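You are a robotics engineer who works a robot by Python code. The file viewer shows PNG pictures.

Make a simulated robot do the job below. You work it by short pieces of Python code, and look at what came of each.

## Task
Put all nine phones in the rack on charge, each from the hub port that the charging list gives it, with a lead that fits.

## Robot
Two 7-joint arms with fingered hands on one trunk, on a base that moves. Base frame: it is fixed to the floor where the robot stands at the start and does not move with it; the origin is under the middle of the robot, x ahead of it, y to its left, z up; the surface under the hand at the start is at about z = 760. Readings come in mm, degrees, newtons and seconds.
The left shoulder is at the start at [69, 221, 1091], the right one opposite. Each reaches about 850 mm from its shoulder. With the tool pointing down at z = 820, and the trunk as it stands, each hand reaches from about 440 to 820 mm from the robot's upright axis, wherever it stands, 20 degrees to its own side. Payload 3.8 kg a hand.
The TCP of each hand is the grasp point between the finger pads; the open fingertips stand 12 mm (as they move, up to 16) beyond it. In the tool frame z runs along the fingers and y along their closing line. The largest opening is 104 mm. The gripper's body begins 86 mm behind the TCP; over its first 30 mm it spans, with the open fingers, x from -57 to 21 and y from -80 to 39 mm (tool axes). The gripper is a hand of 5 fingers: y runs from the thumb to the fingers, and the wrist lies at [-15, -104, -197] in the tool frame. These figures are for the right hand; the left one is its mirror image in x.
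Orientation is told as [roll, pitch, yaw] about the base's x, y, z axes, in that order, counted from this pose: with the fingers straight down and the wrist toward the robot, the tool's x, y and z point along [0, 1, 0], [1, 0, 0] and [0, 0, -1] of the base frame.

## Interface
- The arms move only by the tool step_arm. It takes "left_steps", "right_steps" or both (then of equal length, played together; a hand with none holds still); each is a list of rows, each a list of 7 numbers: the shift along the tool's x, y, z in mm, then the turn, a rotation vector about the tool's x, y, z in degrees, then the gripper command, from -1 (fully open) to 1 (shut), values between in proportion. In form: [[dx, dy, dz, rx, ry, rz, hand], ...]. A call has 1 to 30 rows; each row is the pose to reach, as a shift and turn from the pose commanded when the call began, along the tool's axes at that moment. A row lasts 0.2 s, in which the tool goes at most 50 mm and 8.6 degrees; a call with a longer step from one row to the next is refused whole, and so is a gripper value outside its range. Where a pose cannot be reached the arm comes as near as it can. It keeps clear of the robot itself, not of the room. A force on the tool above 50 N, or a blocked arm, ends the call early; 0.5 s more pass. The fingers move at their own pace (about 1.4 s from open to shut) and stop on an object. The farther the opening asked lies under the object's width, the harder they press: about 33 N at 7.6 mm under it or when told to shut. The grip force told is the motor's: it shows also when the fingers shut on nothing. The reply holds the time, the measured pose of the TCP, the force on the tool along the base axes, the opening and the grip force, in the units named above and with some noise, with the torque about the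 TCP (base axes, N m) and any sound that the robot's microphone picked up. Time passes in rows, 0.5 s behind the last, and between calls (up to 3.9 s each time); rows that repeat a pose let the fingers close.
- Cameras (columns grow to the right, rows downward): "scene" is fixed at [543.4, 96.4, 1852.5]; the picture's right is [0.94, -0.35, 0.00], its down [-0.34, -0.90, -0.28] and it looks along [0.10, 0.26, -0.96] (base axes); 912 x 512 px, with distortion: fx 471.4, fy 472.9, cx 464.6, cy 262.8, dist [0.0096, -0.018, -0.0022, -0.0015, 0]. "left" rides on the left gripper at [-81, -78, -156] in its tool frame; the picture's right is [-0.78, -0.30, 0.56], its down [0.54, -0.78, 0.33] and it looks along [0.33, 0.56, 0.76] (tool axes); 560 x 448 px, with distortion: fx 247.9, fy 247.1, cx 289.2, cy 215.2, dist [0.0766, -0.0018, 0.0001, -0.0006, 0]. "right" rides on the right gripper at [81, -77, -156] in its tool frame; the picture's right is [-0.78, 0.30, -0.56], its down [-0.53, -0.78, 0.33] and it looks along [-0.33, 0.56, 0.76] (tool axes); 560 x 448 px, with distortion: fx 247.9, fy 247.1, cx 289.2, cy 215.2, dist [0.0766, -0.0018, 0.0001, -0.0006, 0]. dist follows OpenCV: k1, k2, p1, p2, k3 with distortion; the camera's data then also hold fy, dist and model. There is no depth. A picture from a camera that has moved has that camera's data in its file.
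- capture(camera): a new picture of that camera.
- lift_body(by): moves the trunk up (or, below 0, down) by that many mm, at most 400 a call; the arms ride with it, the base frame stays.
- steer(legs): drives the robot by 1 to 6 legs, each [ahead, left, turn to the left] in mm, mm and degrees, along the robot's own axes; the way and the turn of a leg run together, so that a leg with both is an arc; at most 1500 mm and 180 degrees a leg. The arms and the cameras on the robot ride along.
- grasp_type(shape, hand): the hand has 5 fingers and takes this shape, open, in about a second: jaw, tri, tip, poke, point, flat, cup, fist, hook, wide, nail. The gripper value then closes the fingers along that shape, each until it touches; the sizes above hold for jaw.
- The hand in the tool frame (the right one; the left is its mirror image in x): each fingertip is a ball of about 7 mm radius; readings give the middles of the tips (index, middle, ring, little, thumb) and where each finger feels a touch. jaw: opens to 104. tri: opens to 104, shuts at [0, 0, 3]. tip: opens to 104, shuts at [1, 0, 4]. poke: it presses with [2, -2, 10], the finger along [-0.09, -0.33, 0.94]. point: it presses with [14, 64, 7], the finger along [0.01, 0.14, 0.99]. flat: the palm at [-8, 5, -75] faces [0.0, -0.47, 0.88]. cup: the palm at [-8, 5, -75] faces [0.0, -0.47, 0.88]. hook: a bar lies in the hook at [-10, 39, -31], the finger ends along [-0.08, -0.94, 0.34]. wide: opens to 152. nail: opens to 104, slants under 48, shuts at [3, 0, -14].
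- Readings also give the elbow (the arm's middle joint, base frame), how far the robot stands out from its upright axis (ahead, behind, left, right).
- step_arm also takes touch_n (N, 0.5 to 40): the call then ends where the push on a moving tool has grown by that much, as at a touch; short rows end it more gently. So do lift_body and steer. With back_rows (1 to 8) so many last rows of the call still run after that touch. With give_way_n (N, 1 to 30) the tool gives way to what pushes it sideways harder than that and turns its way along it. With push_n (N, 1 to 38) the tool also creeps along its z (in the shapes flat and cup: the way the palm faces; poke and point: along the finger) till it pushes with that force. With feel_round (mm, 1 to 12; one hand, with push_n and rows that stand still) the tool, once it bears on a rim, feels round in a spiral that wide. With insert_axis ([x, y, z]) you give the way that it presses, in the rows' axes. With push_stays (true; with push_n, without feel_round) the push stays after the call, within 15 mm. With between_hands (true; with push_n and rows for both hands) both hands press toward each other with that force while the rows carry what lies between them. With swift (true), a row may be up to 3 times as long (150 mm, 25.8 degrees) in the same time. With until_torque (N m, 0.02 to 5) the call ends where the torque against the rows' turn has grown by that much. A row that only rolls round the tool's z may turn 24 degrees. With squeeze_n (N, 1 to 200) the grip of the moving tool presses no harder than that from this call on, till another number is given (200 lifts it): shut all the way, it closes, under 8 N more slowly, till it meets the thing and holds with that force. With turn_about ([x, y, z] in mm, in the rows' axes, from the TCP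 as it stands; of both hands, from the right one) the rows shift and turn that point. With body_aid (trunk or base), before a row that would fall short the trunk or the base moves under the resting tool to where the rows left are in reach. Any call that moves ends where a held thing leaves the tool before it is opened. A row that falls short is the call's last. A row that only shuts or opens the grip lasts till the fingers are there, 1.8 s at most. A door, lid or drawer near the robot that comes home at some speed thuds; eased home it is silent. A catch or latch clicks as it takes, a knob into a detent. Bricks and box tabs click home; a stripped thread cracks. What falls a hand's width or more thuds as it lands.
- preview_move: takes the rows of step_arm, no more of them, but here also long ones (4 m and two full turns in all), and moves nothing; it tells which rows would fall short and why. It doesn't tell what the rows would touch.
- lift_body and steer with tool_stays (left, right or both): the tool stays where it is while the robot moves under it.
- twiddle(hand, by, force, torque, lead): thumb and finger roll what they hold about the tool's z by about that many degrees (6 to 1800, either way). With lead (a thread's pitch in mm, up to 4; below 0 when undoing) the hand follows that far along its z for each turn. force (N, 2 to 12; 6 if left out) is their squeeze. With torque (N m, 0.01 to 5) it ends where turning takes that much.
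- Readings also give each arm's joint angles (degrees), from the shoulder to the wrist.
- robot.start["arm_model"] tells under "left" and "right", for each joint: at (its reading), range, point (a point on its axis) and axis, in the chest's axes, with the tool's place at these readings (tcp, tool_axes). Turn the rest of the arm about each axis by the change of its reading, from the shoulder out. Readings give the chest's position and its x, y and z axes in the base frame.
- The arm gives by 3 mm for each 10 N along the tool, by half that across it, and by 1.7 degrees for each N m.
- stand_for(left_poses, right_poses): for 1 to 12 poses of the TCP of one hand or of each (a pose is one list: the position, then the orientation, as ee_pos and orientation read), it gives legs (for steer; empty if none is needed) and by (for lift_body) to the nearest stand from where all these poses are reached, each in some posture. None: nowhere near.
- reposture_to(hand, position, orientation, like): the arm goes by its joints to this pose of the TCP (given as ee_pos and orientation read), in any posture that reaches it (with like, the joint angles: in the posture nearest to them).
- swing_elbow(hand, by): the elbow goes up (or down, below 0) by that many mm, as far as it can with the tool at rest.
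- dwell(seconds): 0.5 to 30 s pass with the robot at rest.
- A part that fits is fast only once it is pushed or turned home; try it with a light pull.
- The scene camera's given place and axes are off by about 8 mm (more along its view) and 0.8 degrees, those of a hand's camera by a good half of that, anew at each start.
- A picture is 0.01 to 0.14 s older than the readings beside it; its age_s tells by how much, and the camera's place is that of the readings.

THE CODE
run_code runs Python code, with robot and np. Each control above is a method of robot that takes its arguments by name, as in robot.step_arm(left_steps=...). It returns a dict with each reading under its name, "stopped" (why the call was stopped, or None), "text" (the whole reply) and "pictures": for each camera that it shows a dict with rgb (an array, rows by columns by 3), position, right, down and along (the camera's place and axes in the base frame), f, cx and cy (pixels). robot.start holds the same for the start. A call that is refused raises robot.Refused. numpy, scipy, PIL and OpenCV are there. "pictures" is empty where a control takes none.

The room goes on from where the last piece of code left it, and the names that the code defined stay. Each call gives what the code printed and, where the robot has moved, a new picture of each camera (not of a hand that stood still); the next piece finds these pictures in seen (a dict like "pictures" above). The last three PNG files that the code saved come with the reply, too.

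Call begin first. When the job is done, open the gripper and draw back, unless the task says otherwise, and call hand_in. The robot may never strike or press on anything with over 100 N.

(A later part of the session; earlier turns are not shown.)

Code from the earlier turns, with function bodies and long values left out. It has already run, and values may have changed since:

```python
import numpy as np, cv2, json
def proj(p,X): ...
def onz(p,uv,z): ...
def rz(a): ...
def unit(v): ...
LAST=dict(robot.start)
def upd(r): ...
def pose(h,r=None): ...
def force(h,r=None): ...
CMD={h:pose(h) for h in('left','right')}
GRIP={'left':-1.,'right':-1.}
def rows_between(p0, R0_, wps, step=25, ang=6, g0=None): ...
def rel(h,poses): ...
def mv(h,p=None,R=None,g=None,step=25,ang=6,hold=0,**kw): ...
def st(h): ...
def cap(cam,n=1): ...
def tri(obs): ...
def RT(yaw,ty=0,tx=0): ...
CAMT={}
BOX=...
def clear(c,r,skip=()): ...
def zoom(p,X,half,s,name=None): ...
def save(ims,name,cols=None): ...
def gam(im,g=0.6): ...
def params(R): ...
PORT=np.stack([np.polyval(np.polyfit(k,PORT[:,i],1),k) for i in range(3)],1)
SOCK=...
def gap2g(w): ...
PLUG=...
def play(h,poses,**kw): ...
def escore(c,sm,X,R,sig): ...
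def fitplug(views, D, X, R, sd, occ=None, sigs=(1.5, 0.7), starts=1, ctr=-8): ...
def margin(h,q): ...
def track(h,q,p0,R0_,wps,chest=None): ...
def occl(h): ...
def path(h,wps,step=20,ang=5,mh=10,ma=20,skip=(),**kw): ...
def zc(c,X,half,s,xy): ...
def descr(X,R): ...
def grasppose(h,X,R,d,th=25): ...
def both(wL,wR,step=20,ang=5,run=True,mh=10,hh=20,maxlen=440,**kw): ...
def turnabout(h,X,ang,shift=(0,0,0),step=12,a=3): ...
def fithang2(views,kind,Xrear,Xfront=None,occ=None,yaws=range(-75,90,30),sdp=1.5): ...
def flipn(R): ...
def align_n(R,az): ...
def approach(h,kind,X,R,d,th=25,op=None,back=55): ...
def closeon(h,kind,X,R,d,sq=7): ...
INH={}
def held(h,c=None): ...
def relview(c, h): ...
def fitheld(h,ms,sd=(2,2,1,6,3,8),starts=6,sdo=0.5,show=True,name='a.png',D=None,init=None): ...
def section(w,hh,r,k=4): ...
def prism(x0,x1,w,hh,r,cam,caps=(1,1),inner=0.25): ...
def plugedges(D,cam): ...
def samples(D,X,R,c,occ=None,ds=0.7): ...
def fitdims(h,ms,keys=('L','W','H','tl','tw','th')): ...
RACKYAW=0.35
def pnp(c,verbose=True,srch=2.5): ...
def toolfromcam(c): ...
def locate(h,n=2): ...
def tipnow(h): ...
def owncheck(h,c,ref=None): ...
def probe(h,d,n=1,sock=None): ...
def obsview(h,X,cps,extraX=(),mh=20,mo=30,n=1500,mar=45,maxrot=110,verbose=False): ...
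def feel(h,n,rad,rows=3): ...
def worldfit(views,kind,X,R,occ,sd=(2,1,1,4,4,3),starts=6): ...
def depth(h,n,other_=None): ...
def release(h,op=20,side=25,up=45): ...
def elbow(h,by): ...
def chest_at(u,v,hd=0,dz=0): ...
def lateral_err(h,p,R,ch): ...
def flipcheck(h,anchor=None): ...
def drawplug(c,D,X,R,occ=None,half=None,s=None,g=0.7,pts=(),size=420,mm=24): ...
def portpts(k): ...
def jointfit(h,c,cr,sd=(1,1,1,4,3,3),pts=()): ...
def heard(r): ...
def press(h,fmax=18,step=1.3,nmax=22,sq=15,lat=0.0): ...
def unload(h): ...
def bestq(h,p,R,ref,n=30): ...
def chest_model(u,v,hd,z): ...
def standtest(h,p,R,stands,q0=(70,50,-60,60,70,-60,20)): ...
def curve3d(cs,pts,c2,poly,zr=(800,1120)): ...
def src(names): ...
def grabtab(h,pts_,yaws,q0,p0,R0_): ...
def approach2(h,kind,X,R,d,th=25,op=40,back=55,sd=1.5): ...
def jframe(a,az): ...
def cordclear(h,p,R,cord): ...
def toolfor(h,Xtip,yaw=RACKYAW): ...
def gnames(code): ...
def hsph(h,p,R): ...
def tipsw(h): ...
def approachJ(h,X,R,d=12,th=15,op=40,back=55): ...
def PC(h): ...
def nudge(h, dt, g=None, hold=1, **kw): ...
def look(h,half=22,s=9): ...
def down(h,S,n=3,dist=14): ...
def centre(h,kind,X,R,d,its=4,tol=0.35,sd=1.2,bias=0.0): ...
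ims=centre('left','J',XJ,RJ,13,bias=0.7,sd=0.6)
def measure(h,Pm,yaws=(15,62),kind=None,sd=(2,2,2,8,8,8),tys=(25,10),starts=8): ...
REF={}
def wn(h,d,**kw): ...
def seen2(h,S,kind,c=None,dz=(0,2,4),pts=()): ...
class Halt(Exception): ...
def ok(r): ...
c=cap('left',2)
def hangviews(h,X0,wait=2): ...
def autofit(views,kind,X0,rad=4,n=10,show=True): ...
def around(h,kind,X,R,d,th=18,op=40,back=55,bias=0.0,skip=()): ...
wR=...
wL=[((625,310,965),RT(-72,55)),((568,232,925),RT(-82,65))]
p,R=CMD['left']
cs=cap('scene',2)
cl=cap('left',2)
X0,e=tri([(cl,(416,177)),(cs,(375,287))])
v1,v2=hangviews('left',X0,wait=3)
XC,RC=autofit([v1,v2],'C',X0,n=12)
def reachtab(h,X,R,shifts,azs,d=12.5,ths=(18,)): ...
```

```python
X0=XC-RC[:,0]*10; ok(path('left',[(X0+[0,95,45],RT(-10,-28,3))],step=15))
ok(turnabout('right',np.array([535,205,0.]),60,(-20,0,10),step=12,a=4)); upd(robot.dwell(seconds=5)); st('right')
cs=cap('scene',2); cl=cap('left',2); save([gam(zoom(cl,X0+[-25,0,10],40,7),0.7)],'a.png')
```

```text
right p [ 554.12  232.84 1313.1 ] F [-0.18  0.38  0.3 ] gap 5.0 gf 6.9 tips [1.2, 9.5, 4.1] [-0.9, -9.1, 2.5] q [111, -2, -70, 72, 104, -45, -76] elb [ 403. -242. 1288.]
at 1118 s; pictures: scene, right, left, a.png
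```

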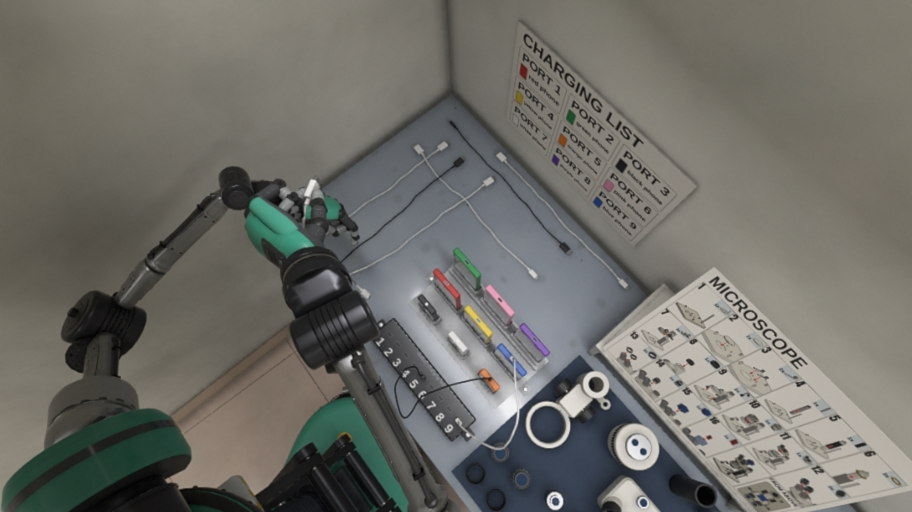

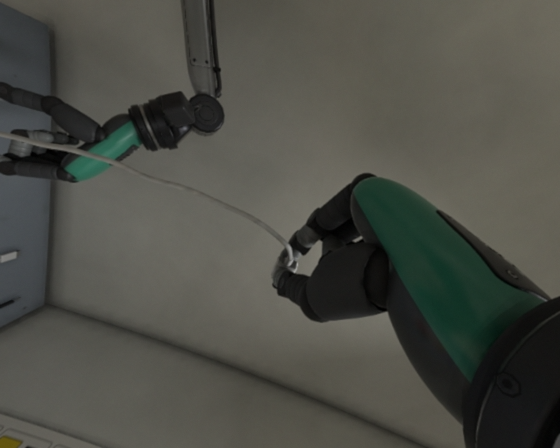

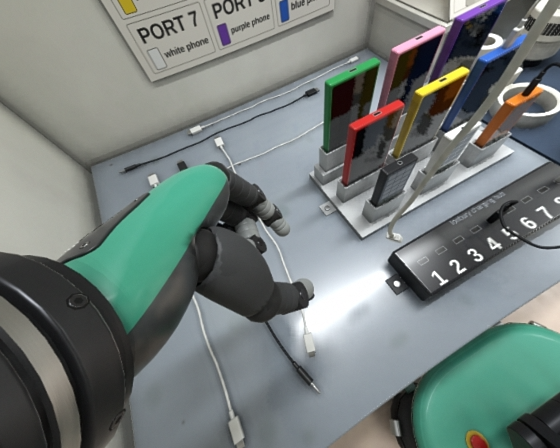

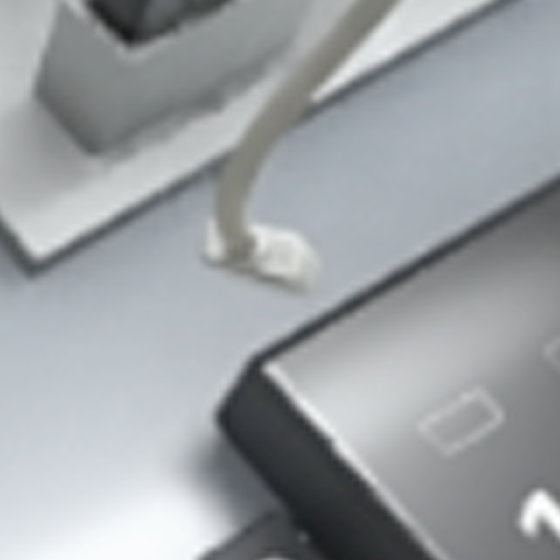

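```python
X0=onz(cl,zc(cl,X0+[-25,0,10],40,7,(262,255)),917.); print(X0)
v1,v2=hangviews('left',X0,wait=0); XC,RC=autofit([v1,v2],'C',X0,n=14,rad=5)
reachtab('left',XC,RC,[np.zeros(3)],[-55,-30],ths=(15,22))
```

```text
[523.23 213.29 917.  ]
[(345, 'yaw -42.2'), (336, 'yaw -69.6'), (329, 'yaw -21.0')] 1.01
front [503.9 216.7 917.9] axis [-0.84 -0.13 -0.52] yaw -38.6
[0. 0. 0.] -55/15:m4 c67 -55/22:m4 c68 -30/15:m4 c67 -30/22:m4 c68
at 1122 s; pictures: scene, left, a.png
```

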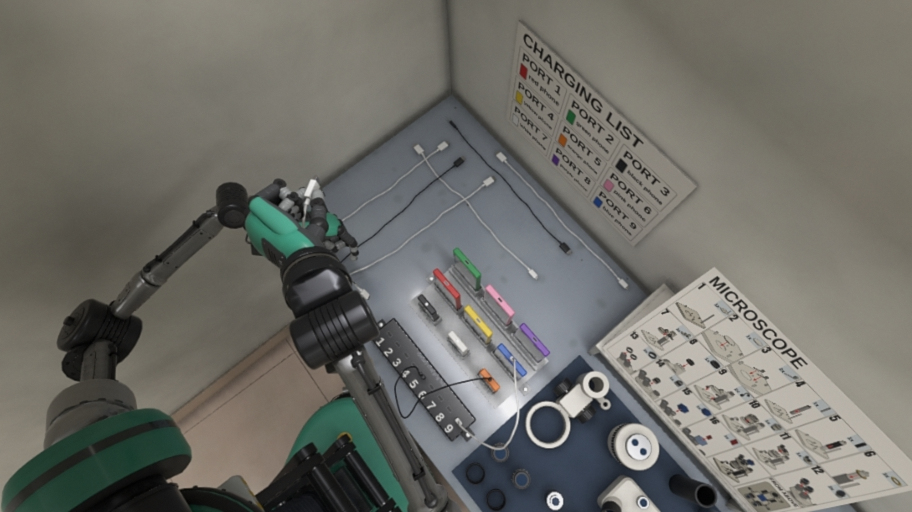

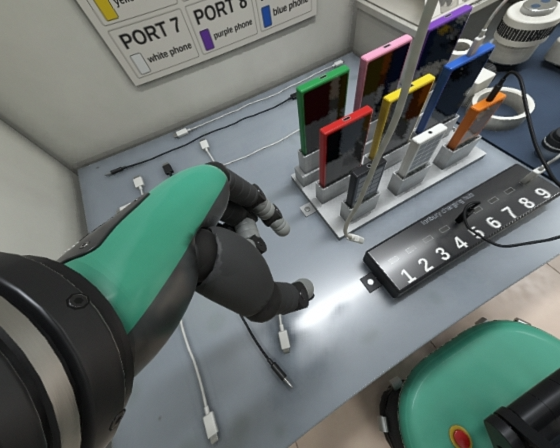

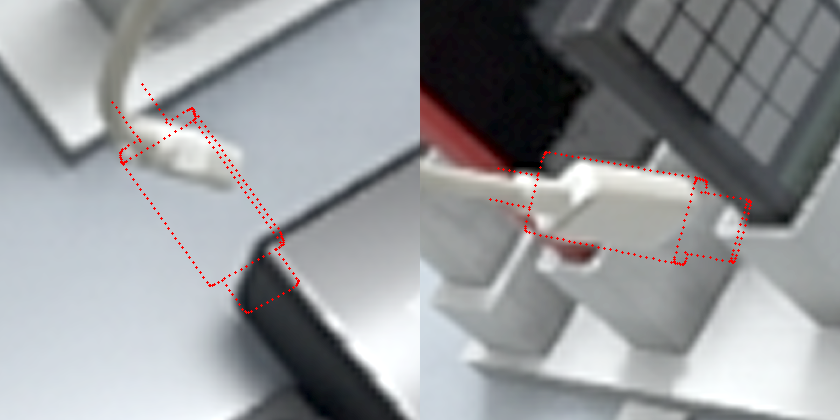

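```python
def dp(c,X,R,xy,mm=28,size=420):
    ctr=X+R@[-8,0,0]; u0=proj(c,ctr); half=max(np.linalg.norm(proj(c,ctr+np.asarray(e)*mm)-u0) for e in(c['right'],c['down'])); s=size/2/half
    return u0-half+np.array(xy,float)/s
Xr,e=tri([(v1,dp(v1,XC,RC,(196,160))),(v2,dp(v2,XC,RC,(578-420,200)))]); print(Xr,e)
def fitinit(views,kind,Xr,axes,yaws,sdp=1.2):
    D=PLUG[kind]; o=[]
    for a in axes:
        for y in yaws:
            R=jframe(a,y); X,R,x,s_=fitplug(views,D,Xr+R[:,0]*D['L'],R,[sdp,sdp,sdp,0 if kind=='J' else 12,8,8],None,(2,1.2,0.7),starts=1,ctr=-D['L'])
            o.append((sum(escore(c,samples(D,X,R,c,None),X,R,0.7) for c in views),X,R))
    o.sort(key=lambda a:-a[0]); _,X,R=o[0]; print([(round(a[0]),descr(a[1],a[2])) for a in o[:3]])
    save([drawplug(v,D,X,R,mm=28) for v in views],'a.png'); return X,R
XC,RC=fitinit([v1,v2],'C',Xr,[(0,-0.47,-0.88),(0.2,-0.45,-0.87)],[-80,-55,-30,0,30])
```

```text
[516.57 217.56 926.19] [1.3, 1.5]
[(311, 'front [511.5 211.5 910.1] axis [-0.39 -0.37 -0.84] yaw -57.3'), (306, 'front [508.3 212.6 911. ] axis [-0.48 -0.32 -0.82] yaw 35.4'), (305, 'front [509.7 212.6 909.9] axis [-0.42 -0.31 -0.85] yaw -12.9')]
at 1122 s; pictures: a.png
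```

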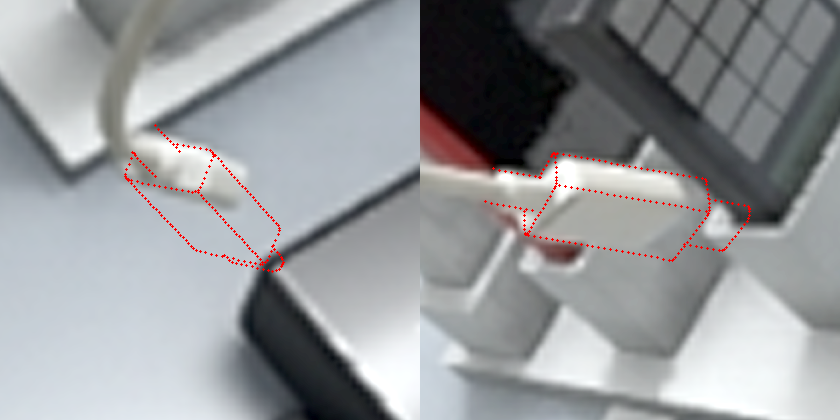

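```python
Xr,e=tri([(v1,dp(v1,XC,RC,(192,170))),(v2,dp(v2,XC,RC,(568-420,198)))]); Xf,e2=tri([(v1,dp(v1,XC,RC,(222,184))),(v2,dp(v2,XC,RC,(680-420,208)))]); print(Xr,e,Xf,e2,np.linalg.norm(Xf-Xr),unit(Xf-Xr))
o=[]
for y in(-85,-60,-35,-10,15,40,65):
    R=jframe(Xf-Xr,y); X,R,x,s_=fitplug([v1,v2],PLUG['C'],(Xr+Xf)/2+R[:,0]*10.3,R,[0.7,0.7,0.7,8,0,0],None,(1.2,0.7),starts=1,ctr=-10); o.append((s_,X,R)); print(y,round(s_,2),descr(X,R))
o.sort(key=lambda a:-a[0]); _,XC,RC=o[0]; save([drawplug(v,PLUG['C'],XC,RC,mm=28) for v in(v1,v2)],'a.png')
```

```text
[518.64 216.32 923.8 ] [0.9, 1.0] [520.49 205.92 904.72] [0.0, 0.0] 21.80414844729417 [ 0.09 -0.48 -0.87]
-85 0.65 front [521.5 206.4 905.7] axis [ 0.09 -0.48 -0.88] yaw -62.9
-60 0.75 front [522.6 207.8 906.7] axis [ 0.09 -0.48 -0.88] yaw -41.5
-35 0.7 front [522.7 207.6 906.5] axis [ 0.09 -0.48 -0.88] yaw -18.5
-10 0.68 front [521.9 207.1 905.6] axis [ 0.09 -0.48 -0.88] yaw -2.8
15 0.67 front [521.9 207.3 905.4] axis [ 0.09 -0.48 -0.88] yaw 4.6
40 0.63 front [521.  205.1 905.3] axis [ 0.09 -0.48 -0.88] yaw 66.2
65 0.69 front [520.9 204.9 905.7] axis [ 0.09 -0.48 -0.88] yaw 76.5
at 1122 s; pictures: a.png
```

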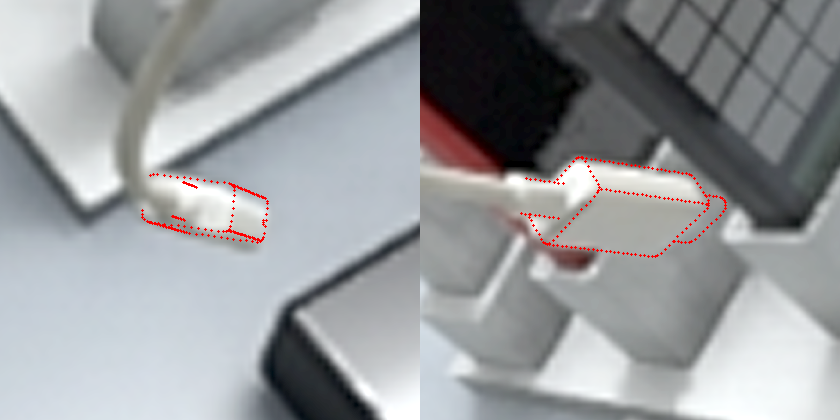

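```python
RC=align_n(RC,-41); around('left','C',XC,RC,13,th=20)
```

```text
grasp [522.28 215.97 920.62] [-58.5  -33.94 -28.69]
in [ 0.03 -1.8  -1.16  4.44  0.86 -0.68] 0.78
off [0.87 1.08 0.14] score 0.98
off [ 0.1   0.81 -0.42] score 0.94
off [ 0.05 -0.23 -0.02] score 0.96
left p [519.56 214.62 920.5 ] F [-0.05 -0.73  0.  ] gap 25.8 gf 0.1 tips [-0.4, 18.7, 4.0] [1.0, -20.3, 2.7] q [8, 41, 10, 90, 108, -83, -41] elb [170. 358. 983.]
at 1130 s; pictures: scene, left, a.png
```

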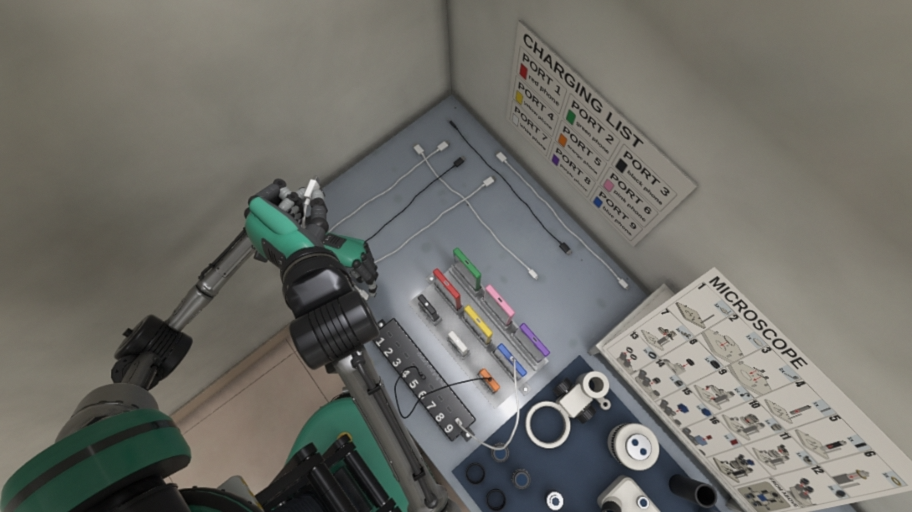

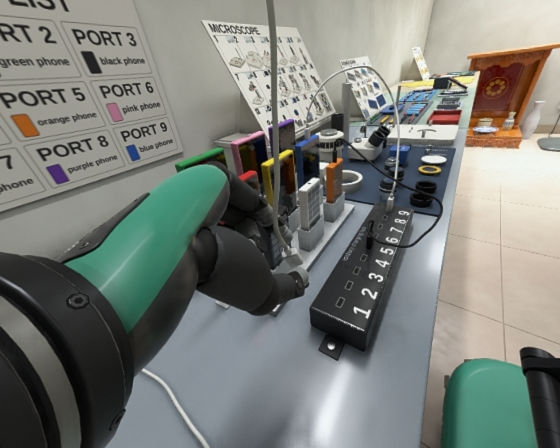

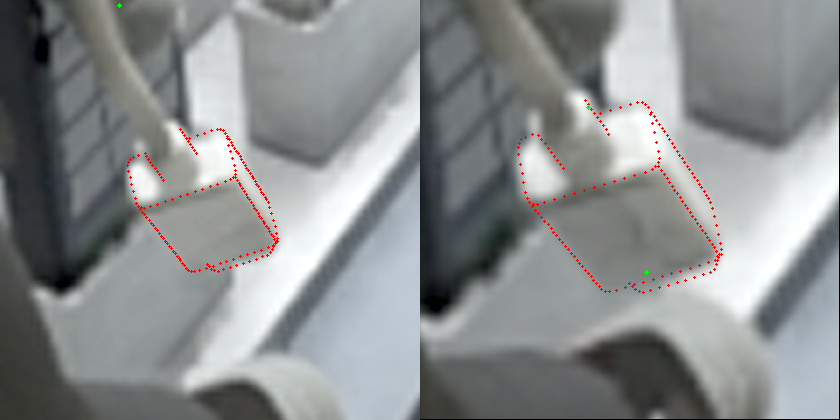

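```python
nudge('left',[0,0,0],g=1,hold=6,squeeze_n=7); im=look('left'); save([im],'b.png')
Pm=np.array([660,0,1180.])
wL=[((560,260,975),RT(-40,-25,-25)),((660,230,1080),RT(-22,-5,-45)),(Pm+[61,110,-25],RT(-20,0,-60))]
wR=[((575,150,1295),RT(90,-45)),((630,30,1230),RT(40,0)),(Pm,RT(15,25))]
ok(both(wL,wR,step=20)); measure('right',Pm); st('right'); st('left')
```

```text
5.5 7.0 [-0.7, 6.5, 2.7] [-0.7, -10.2, 2.6] [[-0.9, 3.0, 2.7], None, None, None, [-0.4, -3.5, 3.2]] shift [-0.01  0.42  0.95]
fits [(-1133, [-8.1, -0.4, 26.0]), (-1128, [-7.6, -0.1, 26.0]), (-1127, [-7.7, -0.1, 25.9])] delta [-0.18 -0.31  0.99 -1.13  1.93 -5.06] offs [ 0.86  0.54  0.7  -0.25  1.   -0.42]
tip [-8.11 -0.43 25.96] axis [-0.36 -0.02  0.93] n [0.08 1.   0.05] pinch [-16.53  -0.     0.02]
right p [ 659.69   -1.25 1180.3 ] F [-0.56  0.2  -0.1 ] gap 5.8 gf 7.4 tips [2.8, 9.3, 3.0] [-0.9, -9.1, 2.5] q [110, 12, -83, 54, 116, -73, -16] elb [ 405. -310. 1278.]
left p [ 720.29  108.97 1156.  ] F [ 0.48 -1.02  0.1 ] gap 4.4 gf 6.9 tips [-2.0, 9.5, 3.9] [-1.3, -8.5, 2.7] q [29, 21, -6, 113, 32, -36, -2] elb [268. 264. 957.]
at 1144 s; pictures: scene, right, left, b.png, a.png
```

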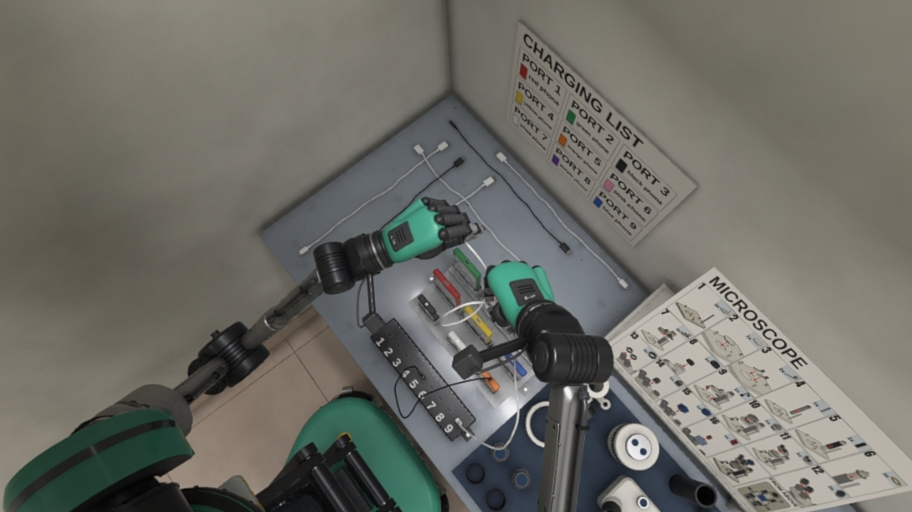

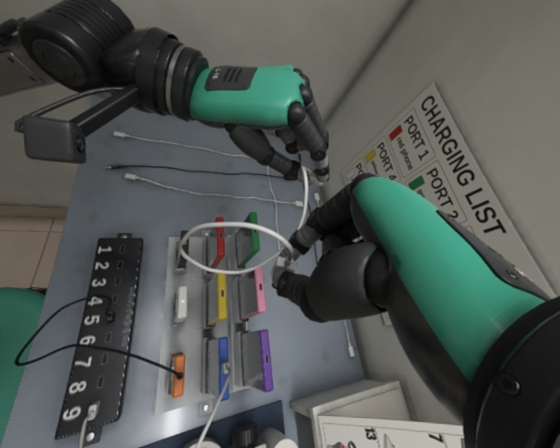

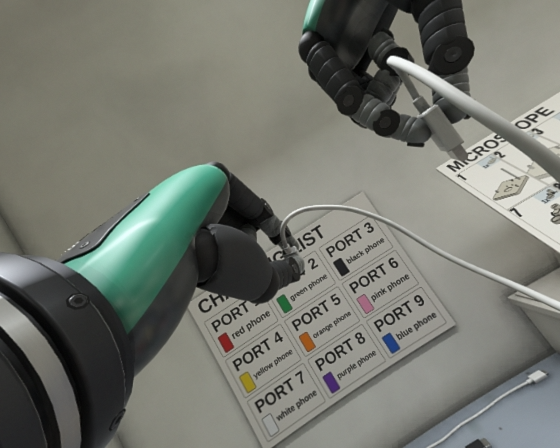

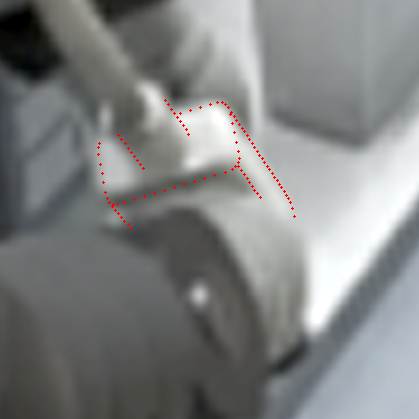

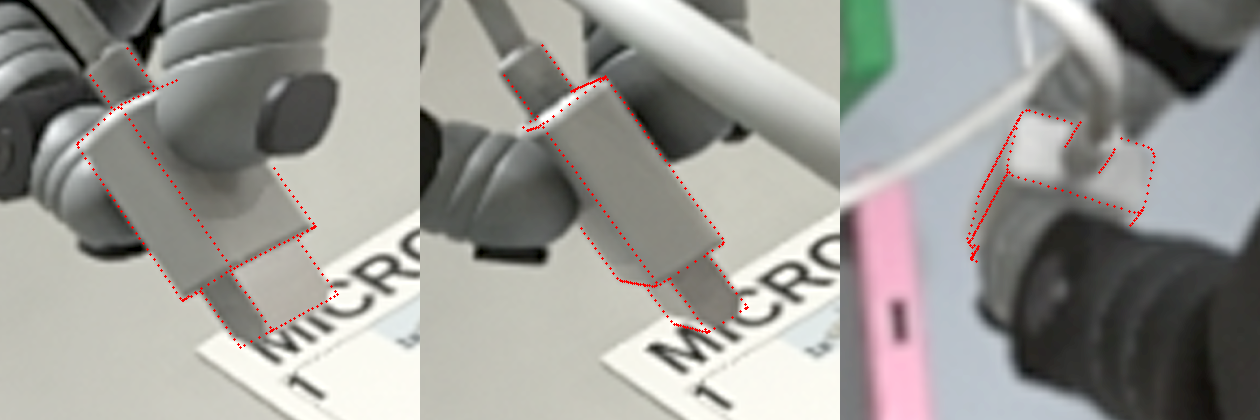

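```python
def aim(h,S,dz=5,yaw=RACKYAW):
    p,R=toolfor(h,S+[0,0,dz],yaw); mv(h,p,R,step=5,hold=1); c=locate(h,3); e=tipnow(h)-S; print('tip-sock',e)
    return c
def ownshift(h,c,apply=True):
    m=relview(c,h); X,R,k=INH[h]; ref=REF[h]; o=[]
    for v in(ref,m):
        X1,R1,x,s_=fitplug([v],PLUG[k],X,R,[0.05,0.8,0.8,0 if k=='J' else 3,0.05,0.05 if k=='J' else 2],v['occ'],(1.0,0.7),starts=3,ctr=-PLUG[k]['L']); o.append(x)
    print('own view: ref',o[0].round(2),'now',o[1].round(2))
    return [drawplug(v,PLUG[k],X,R,v['occ'],mm=18) for v in(ref,m)]
S=PORT[7].copy(); p,R=toolfor('right',S+[0,0,8]); print(params(R),clear(*hsph('right',p+[0,0,-16],R),('hub',)))
wL=[((660,130,1170),RT(-15,-10,-25)),((590,110,1140),RT(-10,-25)),((570,100,1100),RT(-10,-30))]
wR=[((580,-50,1110),RT(25,18)),(p+[-10,0,130],R),(p+[0,0,50],R)]
ok(both(wL,wR,step=20)); ok(path('right',[(p,R)],step=8,skip=('p9','arch'),mh=5,touch_n=3))
c=aim('right',S,6); ims=ownshift('right',c)
p,R=CMD['right']; save(ims+[drawplug(c,PLUG['A'],p+R@INH['right'][0],R@INH['right'][1],occl('right'),pts=portpts(7),mm=40)],'a.png'); st('right')
```

```text
[-4.29 21.33 -1.25] (-9.3, 'p9', 14)
NOT MOVED {'hh': 86, 'env': (-9.1, 'arch', 19, 'right'), 'arm': (91.1, 'arch', 11, 'right'), 'ik': 0.3, 'len': 284, 'mL': 8, 'mR': 9, 'q': {'left': [40, 22, 1, 118, 54, -106, 32], 'right': [97, 39, -119, 127, 26, -60, 124]}} []
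Traceback (most recent call last):
  File "code229", line 13, in <module>
    ok(both(wL,wR,step=20)); ok(path('right',[(p,R)],step=8,skip=('p9','arch'),mh=5,touch_n=3))
    ~~^^^^^^^^^^^^^^^^^^^^^
  File "code204", line 3, in ok
    if r is None or (isinstance(r,dict) and r.get('stopped')): raise Halt(None if r is None else r['stopped'])
                                                               ^^^^^^^^^^^^^^^^^^^^^^^^^^^^^^^^^^^^^^^^^^^^^^^
Halt: None
at 1144 s; pictures: scene
```

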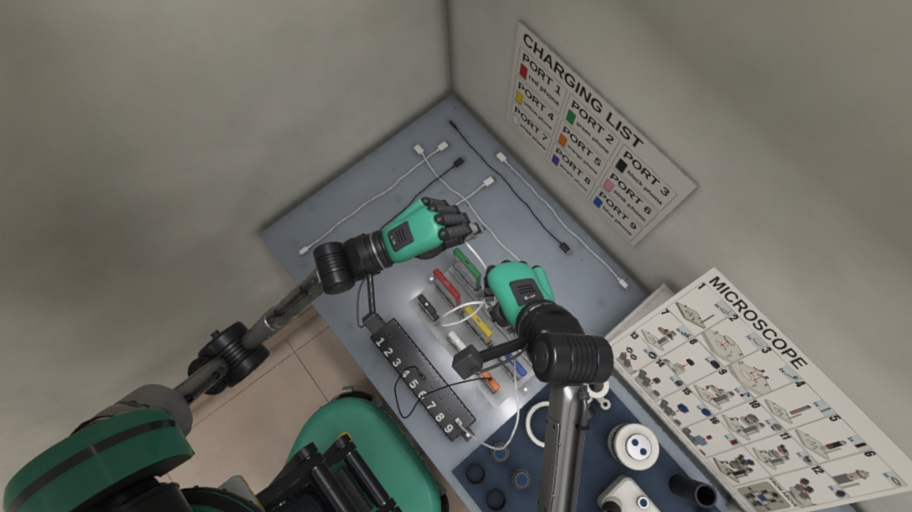

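```python
BOX.pop('arch'); BOX['p9']=([502,-105,760],[512,-89,828]); BOX['pblue']=([657,-83,900],[667,-69,953]); BOX['porange']=([602,-81,880],[612,-71,916])
print(clear(*hsph('right',p+[0,0,-16],R),('hub',)))
ok(both(wL,wR,step=20)); r=path('right',[(p,R)],step=8,mh=5,touch_n=3); print(r['stopped'])
c=aim('right',S,6); ims=ownshift('right',c)
p,R=CMD['right']; save(ims+[drawplug(c,PLUG['A'],p+R@INH['right'][0],R@INH['right'][1],occl('right'),pts=portpts(7),mm=40)],'a.png'); st('right')
```

```text
(4.3, 'p9', 11)
None
pnp ['white', 3, 4, 5, 8] [-0.35 -0.44 -0.03  0.02  0.15  0.09] rms 0.07
tip-sock [0.47 0.92 4.95]
own view: ref [-0.    0.06 -0.11 -0.62  0.   -0.7 ] now [-0.   -0.38  0.47  0.17  0.    0.7 ]
right p [508.26 -67.91 828.6 ] F [ 0.52 -0.61  0.  ] gap 5.5 gf 7.4 tips [1.4, 9.2, 3.2] [-0.9, -9.1, 2.5] q [88, 38, -120, 121, 17, -58, 126] elb [ 366. -436. 1154.]
at 1152 s; pictures: scene, right, left, a.png
```

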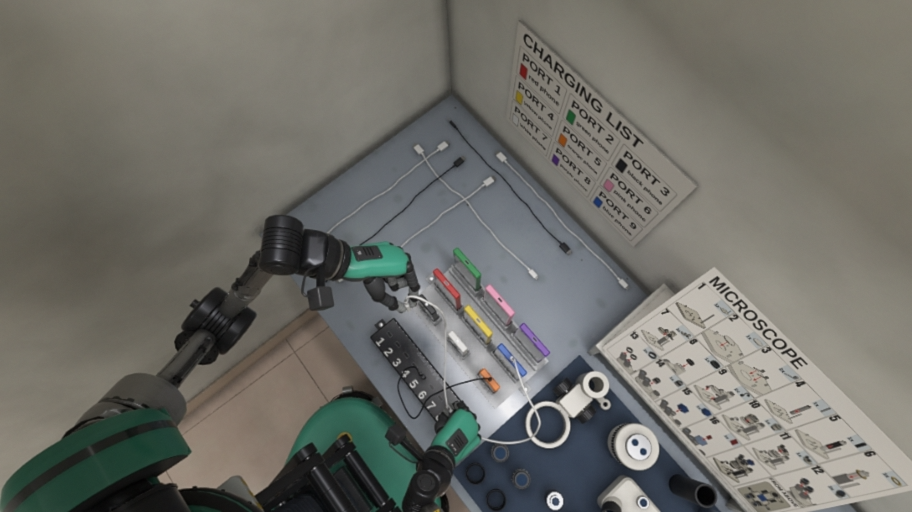

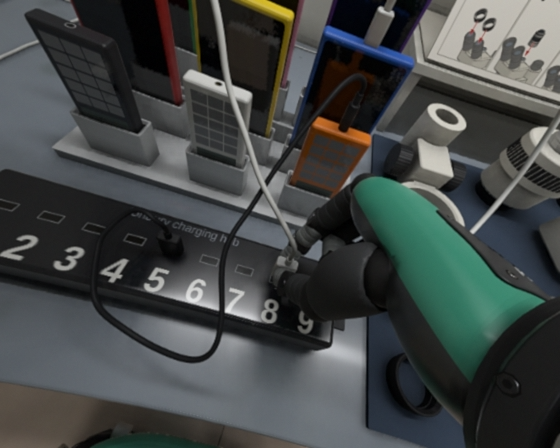

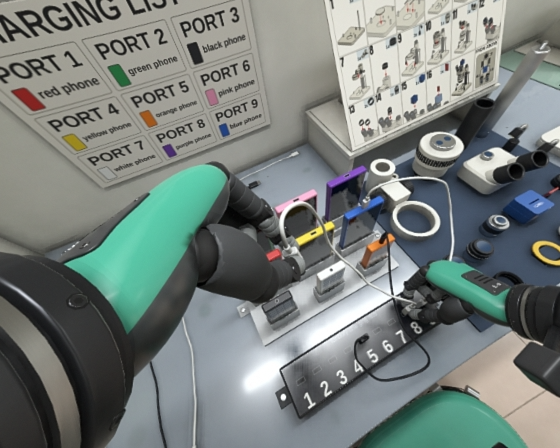

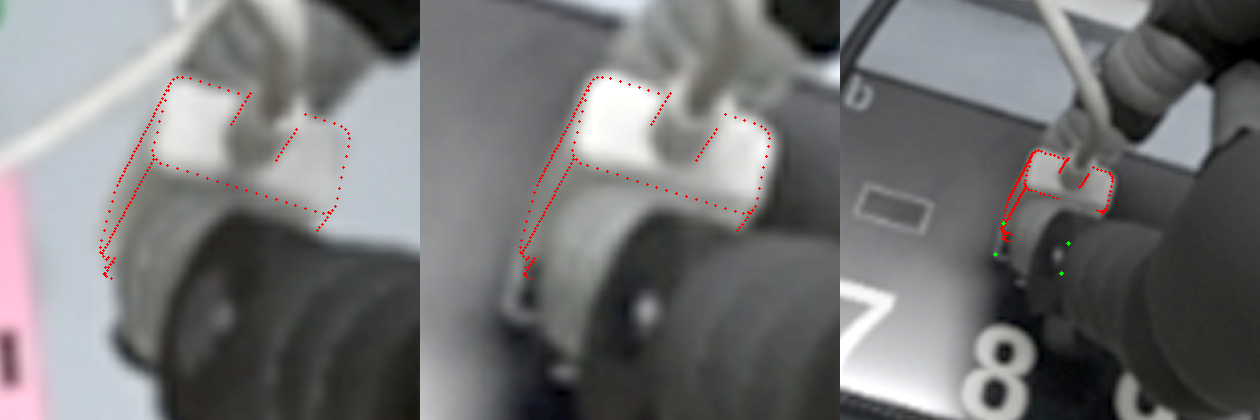

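```python
def enter(h,S,fmax=6.5,off=(0,0)):
    off=np.r_[off,0]
    e=tipnow(h)-S-off; wn(h,[-e[0],-e[1],-(e[2]-2.5)],hold=2); c=locate(h); e=tipnow(h)-S-off; print('at',e)
    if np.hypot(e[0],e[1])>0.45: wn(h,[-0.8*e[0],-0.8*e[1],0],hold=1)
    log=[]
    for i in range(12):
        r=wn(h,[0,0,-1.2],hold=1); F=force(h); log.append((round(float(pose(h)[0][2]),1),round(float(F[2]),1))+tuple(heard(r)))
        if F[2]>fmax or r['stopped']: break
    c=locate(h); e=tipnow(h)-S; print(log,'F',F,'tip-sock',e); return e,c
e,c=enter('right',S)
```

```text
pnp ['white', 3, 4, 5, 8] [ 0.24 -0.14 -0.07 -0.    0.11  0.04] rms 0.07
at [-0.09  0.04  2.59]
pnp ['white', 3, 4, 5, 8] [ 0.68 -0.15 -0.5   0.01  0.07  0.01] rms 0.06
[(823.8, 0.4), (823.4, 1.0), (823.8, 3.4), (822.4, 3.4), (822.0, 3.6), (821.8, 7.1)] F [-0.73  0.05  7.1 ] tip-sock [ 0.27  0.37 -2.26]
at 1156 s; pictures: scene, right
```

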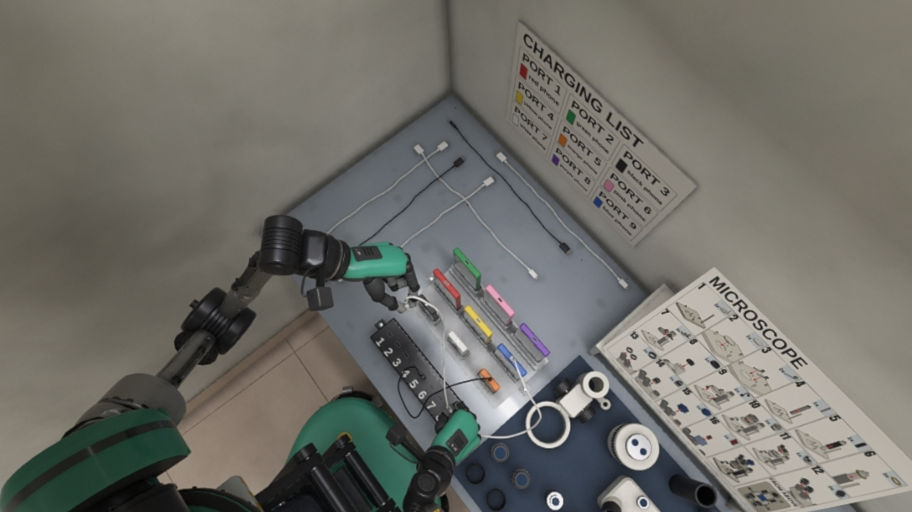

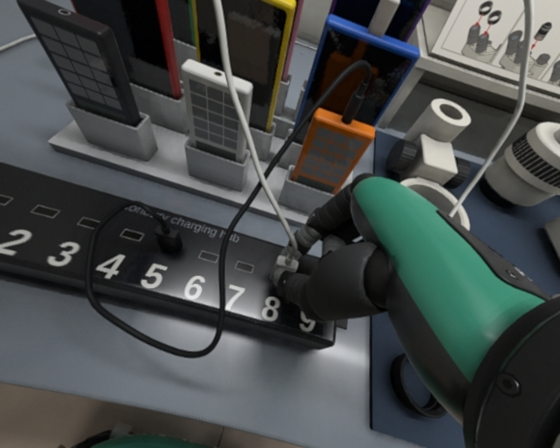

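```python
def wiggle(h,rad=1.1,n=8,turns=1,yaw=0):
    p,R=CMD[h]; ps=[(p+rad*np.array([np.cos(a),np.sin(a),0]),rz(yaw*np.sin(2*a))@R,GRIP[h]) for a in np.arange(n*turns+1)*2*np.pi/n]+[(p,R,GRIP[h])]*2
    r=upd(robot.step_arm(**{h+'_steps':rel(h,ps)})); c=locate(h); e=tipnow(h)-S; print('F',force(h),'tip-sock',e,heard(r)); return e
e=wiggle('right')
```

```text
pnp ['white', 3, 4, 5, 8] [-0.08 -0.59 -0.25  0.02  0.11  0.04] rms 0.08
F [0.1  0.28 4.8 ] tip-sock [ 0.64 -0.12 -2.45] []
at 1158 s; pictures: scene
```

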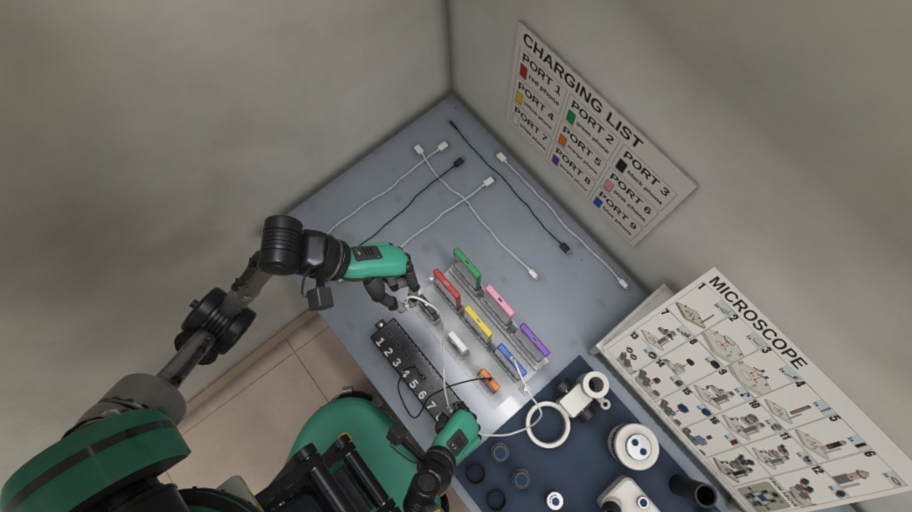

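```python
snap=press('right',fmax=14,sq=15,nmax=14,step=1.5); c=locate('right'); print('tip-sock',tipnow('right')-S); save(ownshift('right',c),'a.png')
```

```text
[(820.8, 5.2), (820.2, 8.3), (819.4, 10.5), (817.7, 12.3), (815.1, 9.0, 'heard: snap')] F [-0.11 -0.6   9.  ] tips [1.3, 7.2, 4.5] [0.0, -8.1, 3.4] None
pnp ['white', 3, 4, 5, 6, 8] [-0.18 -0.76  0.33  0.05  0.12 -0.02] rms 0.08
tip-sock [ 0.54  0.11 -8.36]
own view: ref [-0.    0.02 -0.06 -0.77  0.   -1.1 ] now [-0.   -0.19  1.13  0.13 -0.   -1.65]
at 1161 s; pictures: scene, right, a.png
```

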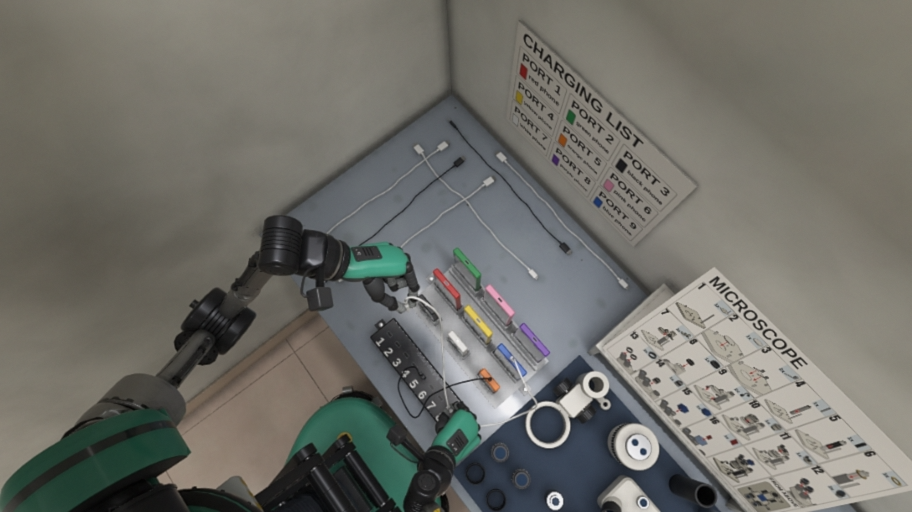

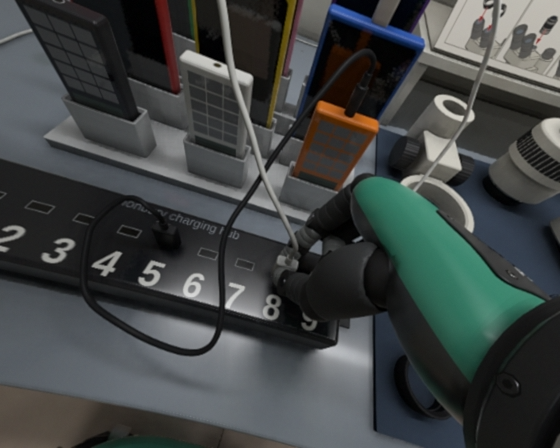

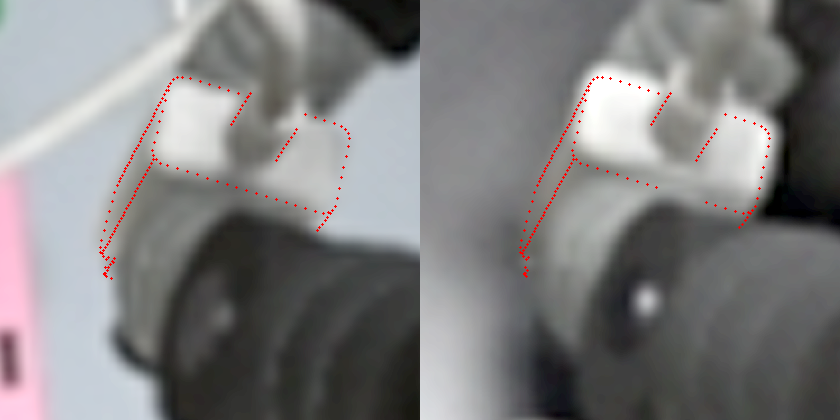

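```python
def finish(h,fmax=13,op=21,out=((0,-3,22),(-5,-22,70))):
    sg=1 if h=='right' else -1
    for i in range(4):
        if force(h)[2]>fmax: break
        r=wn(h,[0,0,-1.5],hold=1)
    print('last push',force(h)); unload(h); mv(h,g=gap2g(op),hold=3)
    p,R=CMD[h]; r=play(h,rows_between(p,R,[(p+np.array(d)*[1,sg,1],R,GRIP[h]) for d in out],7,5),touch_n=4); print('retreat',r['stopped'],force(h)); return r
ok(finish('right')); BOX['p8']=([502,-75,760],[512,-59,828])
ok(path('right',[((480,-130,1020),RT(5,20))],step=15,touch_n=4))
Pm=np.array([640,50,1110.])
ok(both([((600,90,1110),RT(-12,-25)),(Pm,RT(-15,-25))],[((600,-150,1110),RT(15,10,-30)),(Pm+[61,-110,-25],RT(20,0,-60))],step=20,maxlen=900))
measure('left',Pm); st('left')
```

```text
last push [-0.12  0.26 15.1 ]
F [-1.38  0.6   0.  ]
retreat None [-0.85  0.3   0.2 ]
fits [(-780, [5.1, -3.2, 22.2]), (-780, [5.1, -3.3, 22.2]), (-779, [5.1, -3.3, 22.1])] delta [ 0.26 -0.86 -1.42 -0.63  1.69  0.91] offs [ 0.28 -0.42 -0.14  0.14  0.69  0.12]
tip [ 5.05 -3.23 22.17] axis [ 0.33 -0.07  0.94] n [-0.08  0.99  0.1 ] pinch [-13.49   0.02   0.18]
left p [ 639.67   49.04 1110.1 ] F [0.04 0.41 0.3 ] gap 4.5 gf 7.2 tips [-1.6, 6.5, 4.0] [-1.4, -10.0, 2.9] q [69, 21, -24, 79, 72, -103, -20] elb [ 388.  256. 1100.]
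at 1183 s; pictures: scene, right, left, a.png
```

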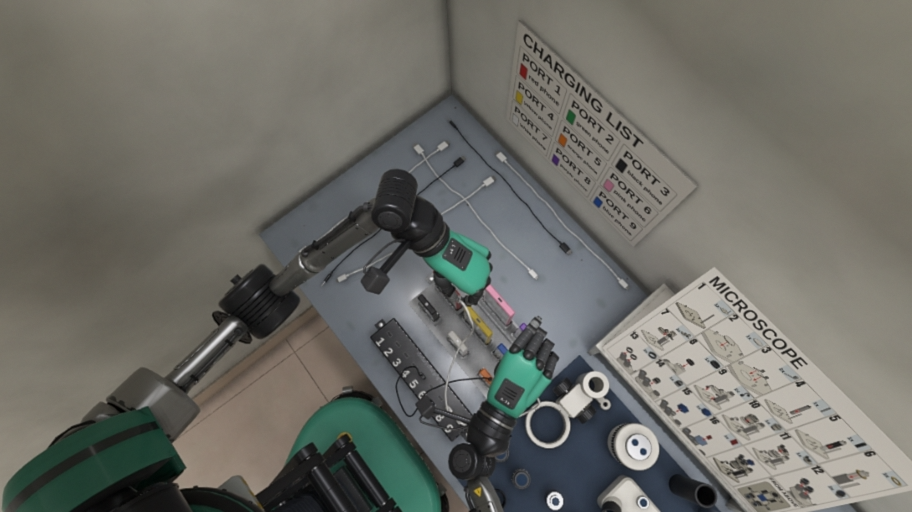

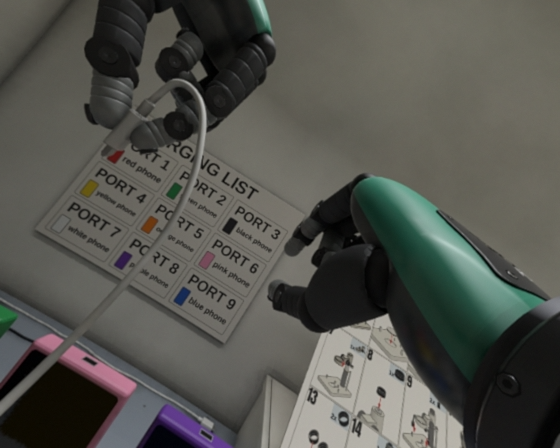

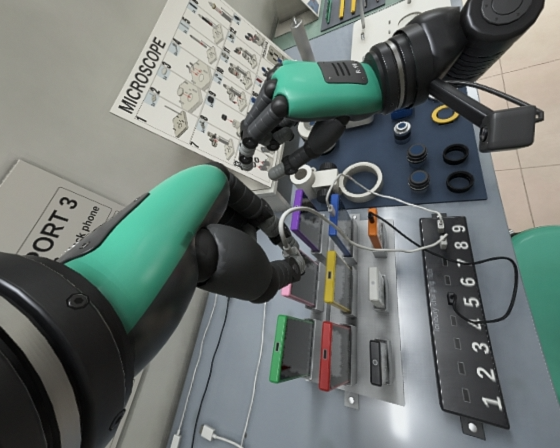

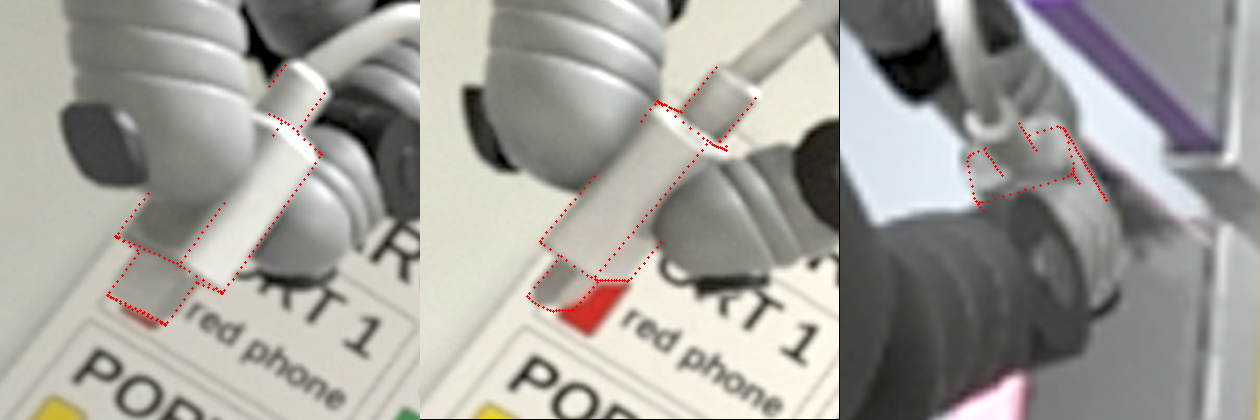

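```python
S=SOCK['purple'].copy(); p,R=toolfor('left',S+[0,0,8]); print(params(R),clear(*hsph('left',p+[0,0,-15],R),('row3',)))
ok(both([((660,30,1100),RT(-20,-20)),(p+[0,20,80],R)],[((650,-220,1130),RT(25,10,-30)),((620,-300,1120),RT(45,10,-10))],step=20,maxlen=900))
r=path('left',[(p,R)],step=8,mh=5,touch_n=3); print(r['stopped'])
c=aim('left',S,6); ims=ownshift('left',c)
p,R=CMD['left']; save(ims+[drawplug(c,PLUG['C'],p+R@INH['left'][0],R@INH['left'][1],occl('left'),pts=[S],mm=40)],'a.png'); st('left')
```

```text
[  5.28 -19.24  -3.96] (26.2, 'pblue', 6)
None
pnp ['yellow', 'pink'] [-0.36  0.01 -0.54  0.02 -0.01  0.02] rms 0.07
tip-sock [-0.33  1.16  5.38]
own view: ref [-0.    0.31  1.4  -1.37  0.   -0.45] now [-0.    0.06  0.99 -2.13  0.    1.03]
left p [719.14 -71.93 980.4 ] F [0.48 0.15 0.1 ] gap 3.6 gf 6.9 tips [-1.6, 6.5, 4.0] [-2.7, -10.2, 3.1] q [58, 13, -46, 84, 24, -75, 58] elb [ 370.  208. 1040.]
at 1191 s; pictures: scene, right, left, a.png
```

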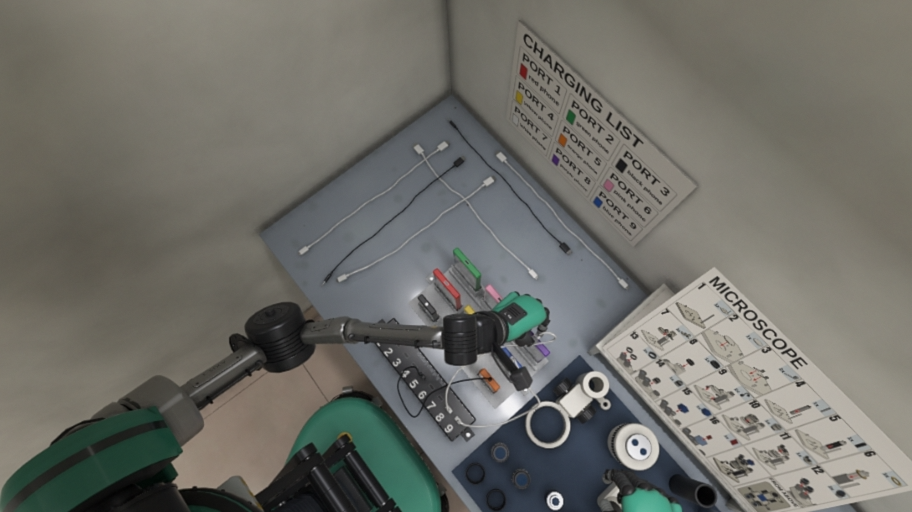

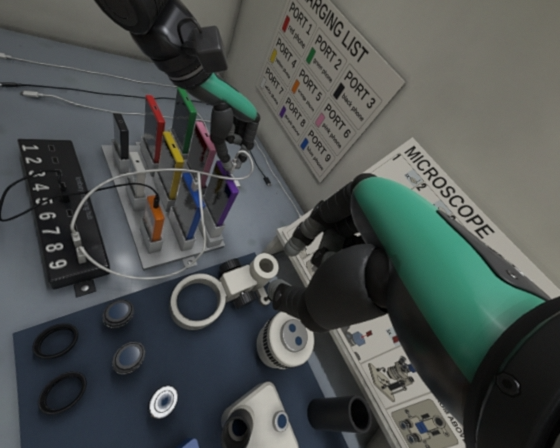

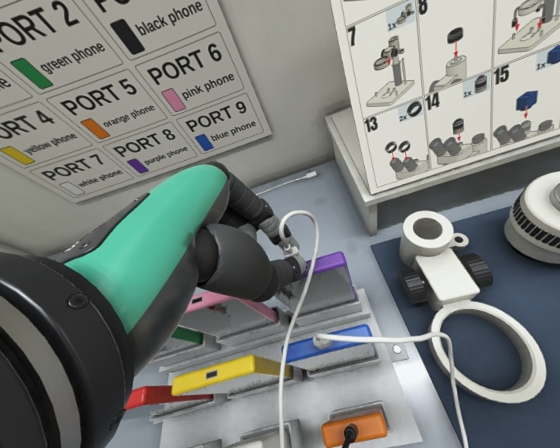

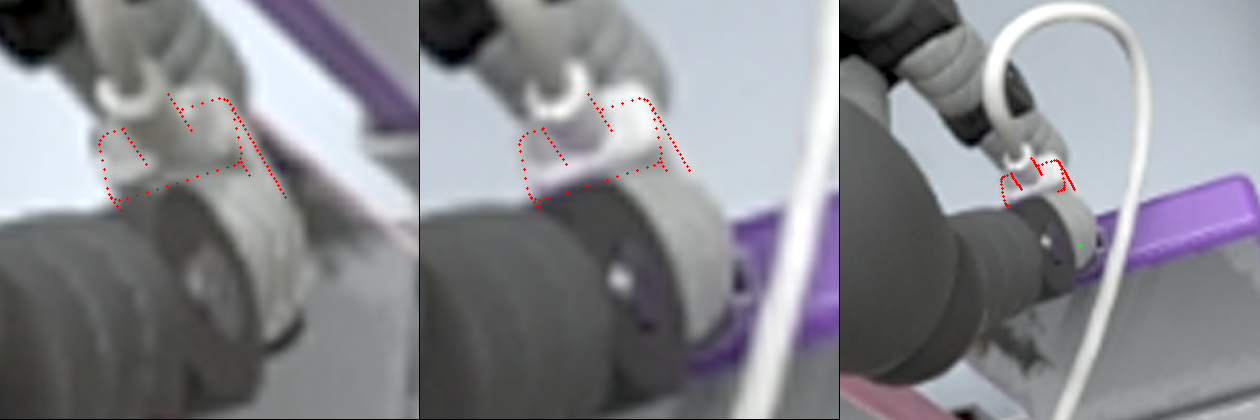

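```python
Tg=S+[0,0,10]
cps=[Tg+d*np.array([np.cos(np.radians(el))*np.cos(np.radians(az)),np.cos(np.radians(el))*np.sin(np.radians(az)),np.sin(np.radians(el))]) for d in(190,230) for el in(25,35) for az in(-95,-115)]
res=obsview('right',Tg,cps,mh=25,mo=30,n=400,maxrot=80,verbose=True)
res=[a for a in res if a[1][2]>1030]
for a,p,R,q in res[:5]: print(round(a),p.round(),params(R).round(),q.round(),(p+R@CAMT['right'][0]).round(),round(margin('right',q)))
```

```text
geom 92
49 [ 767. -135. 1032.] [ 69.  -1. -54.] [ 71.  27. -63.  44. 159. -57. -98.] [ 629. -265. 1059.] 5
at 1191 s; pictures: none, as the robot has not moved
```

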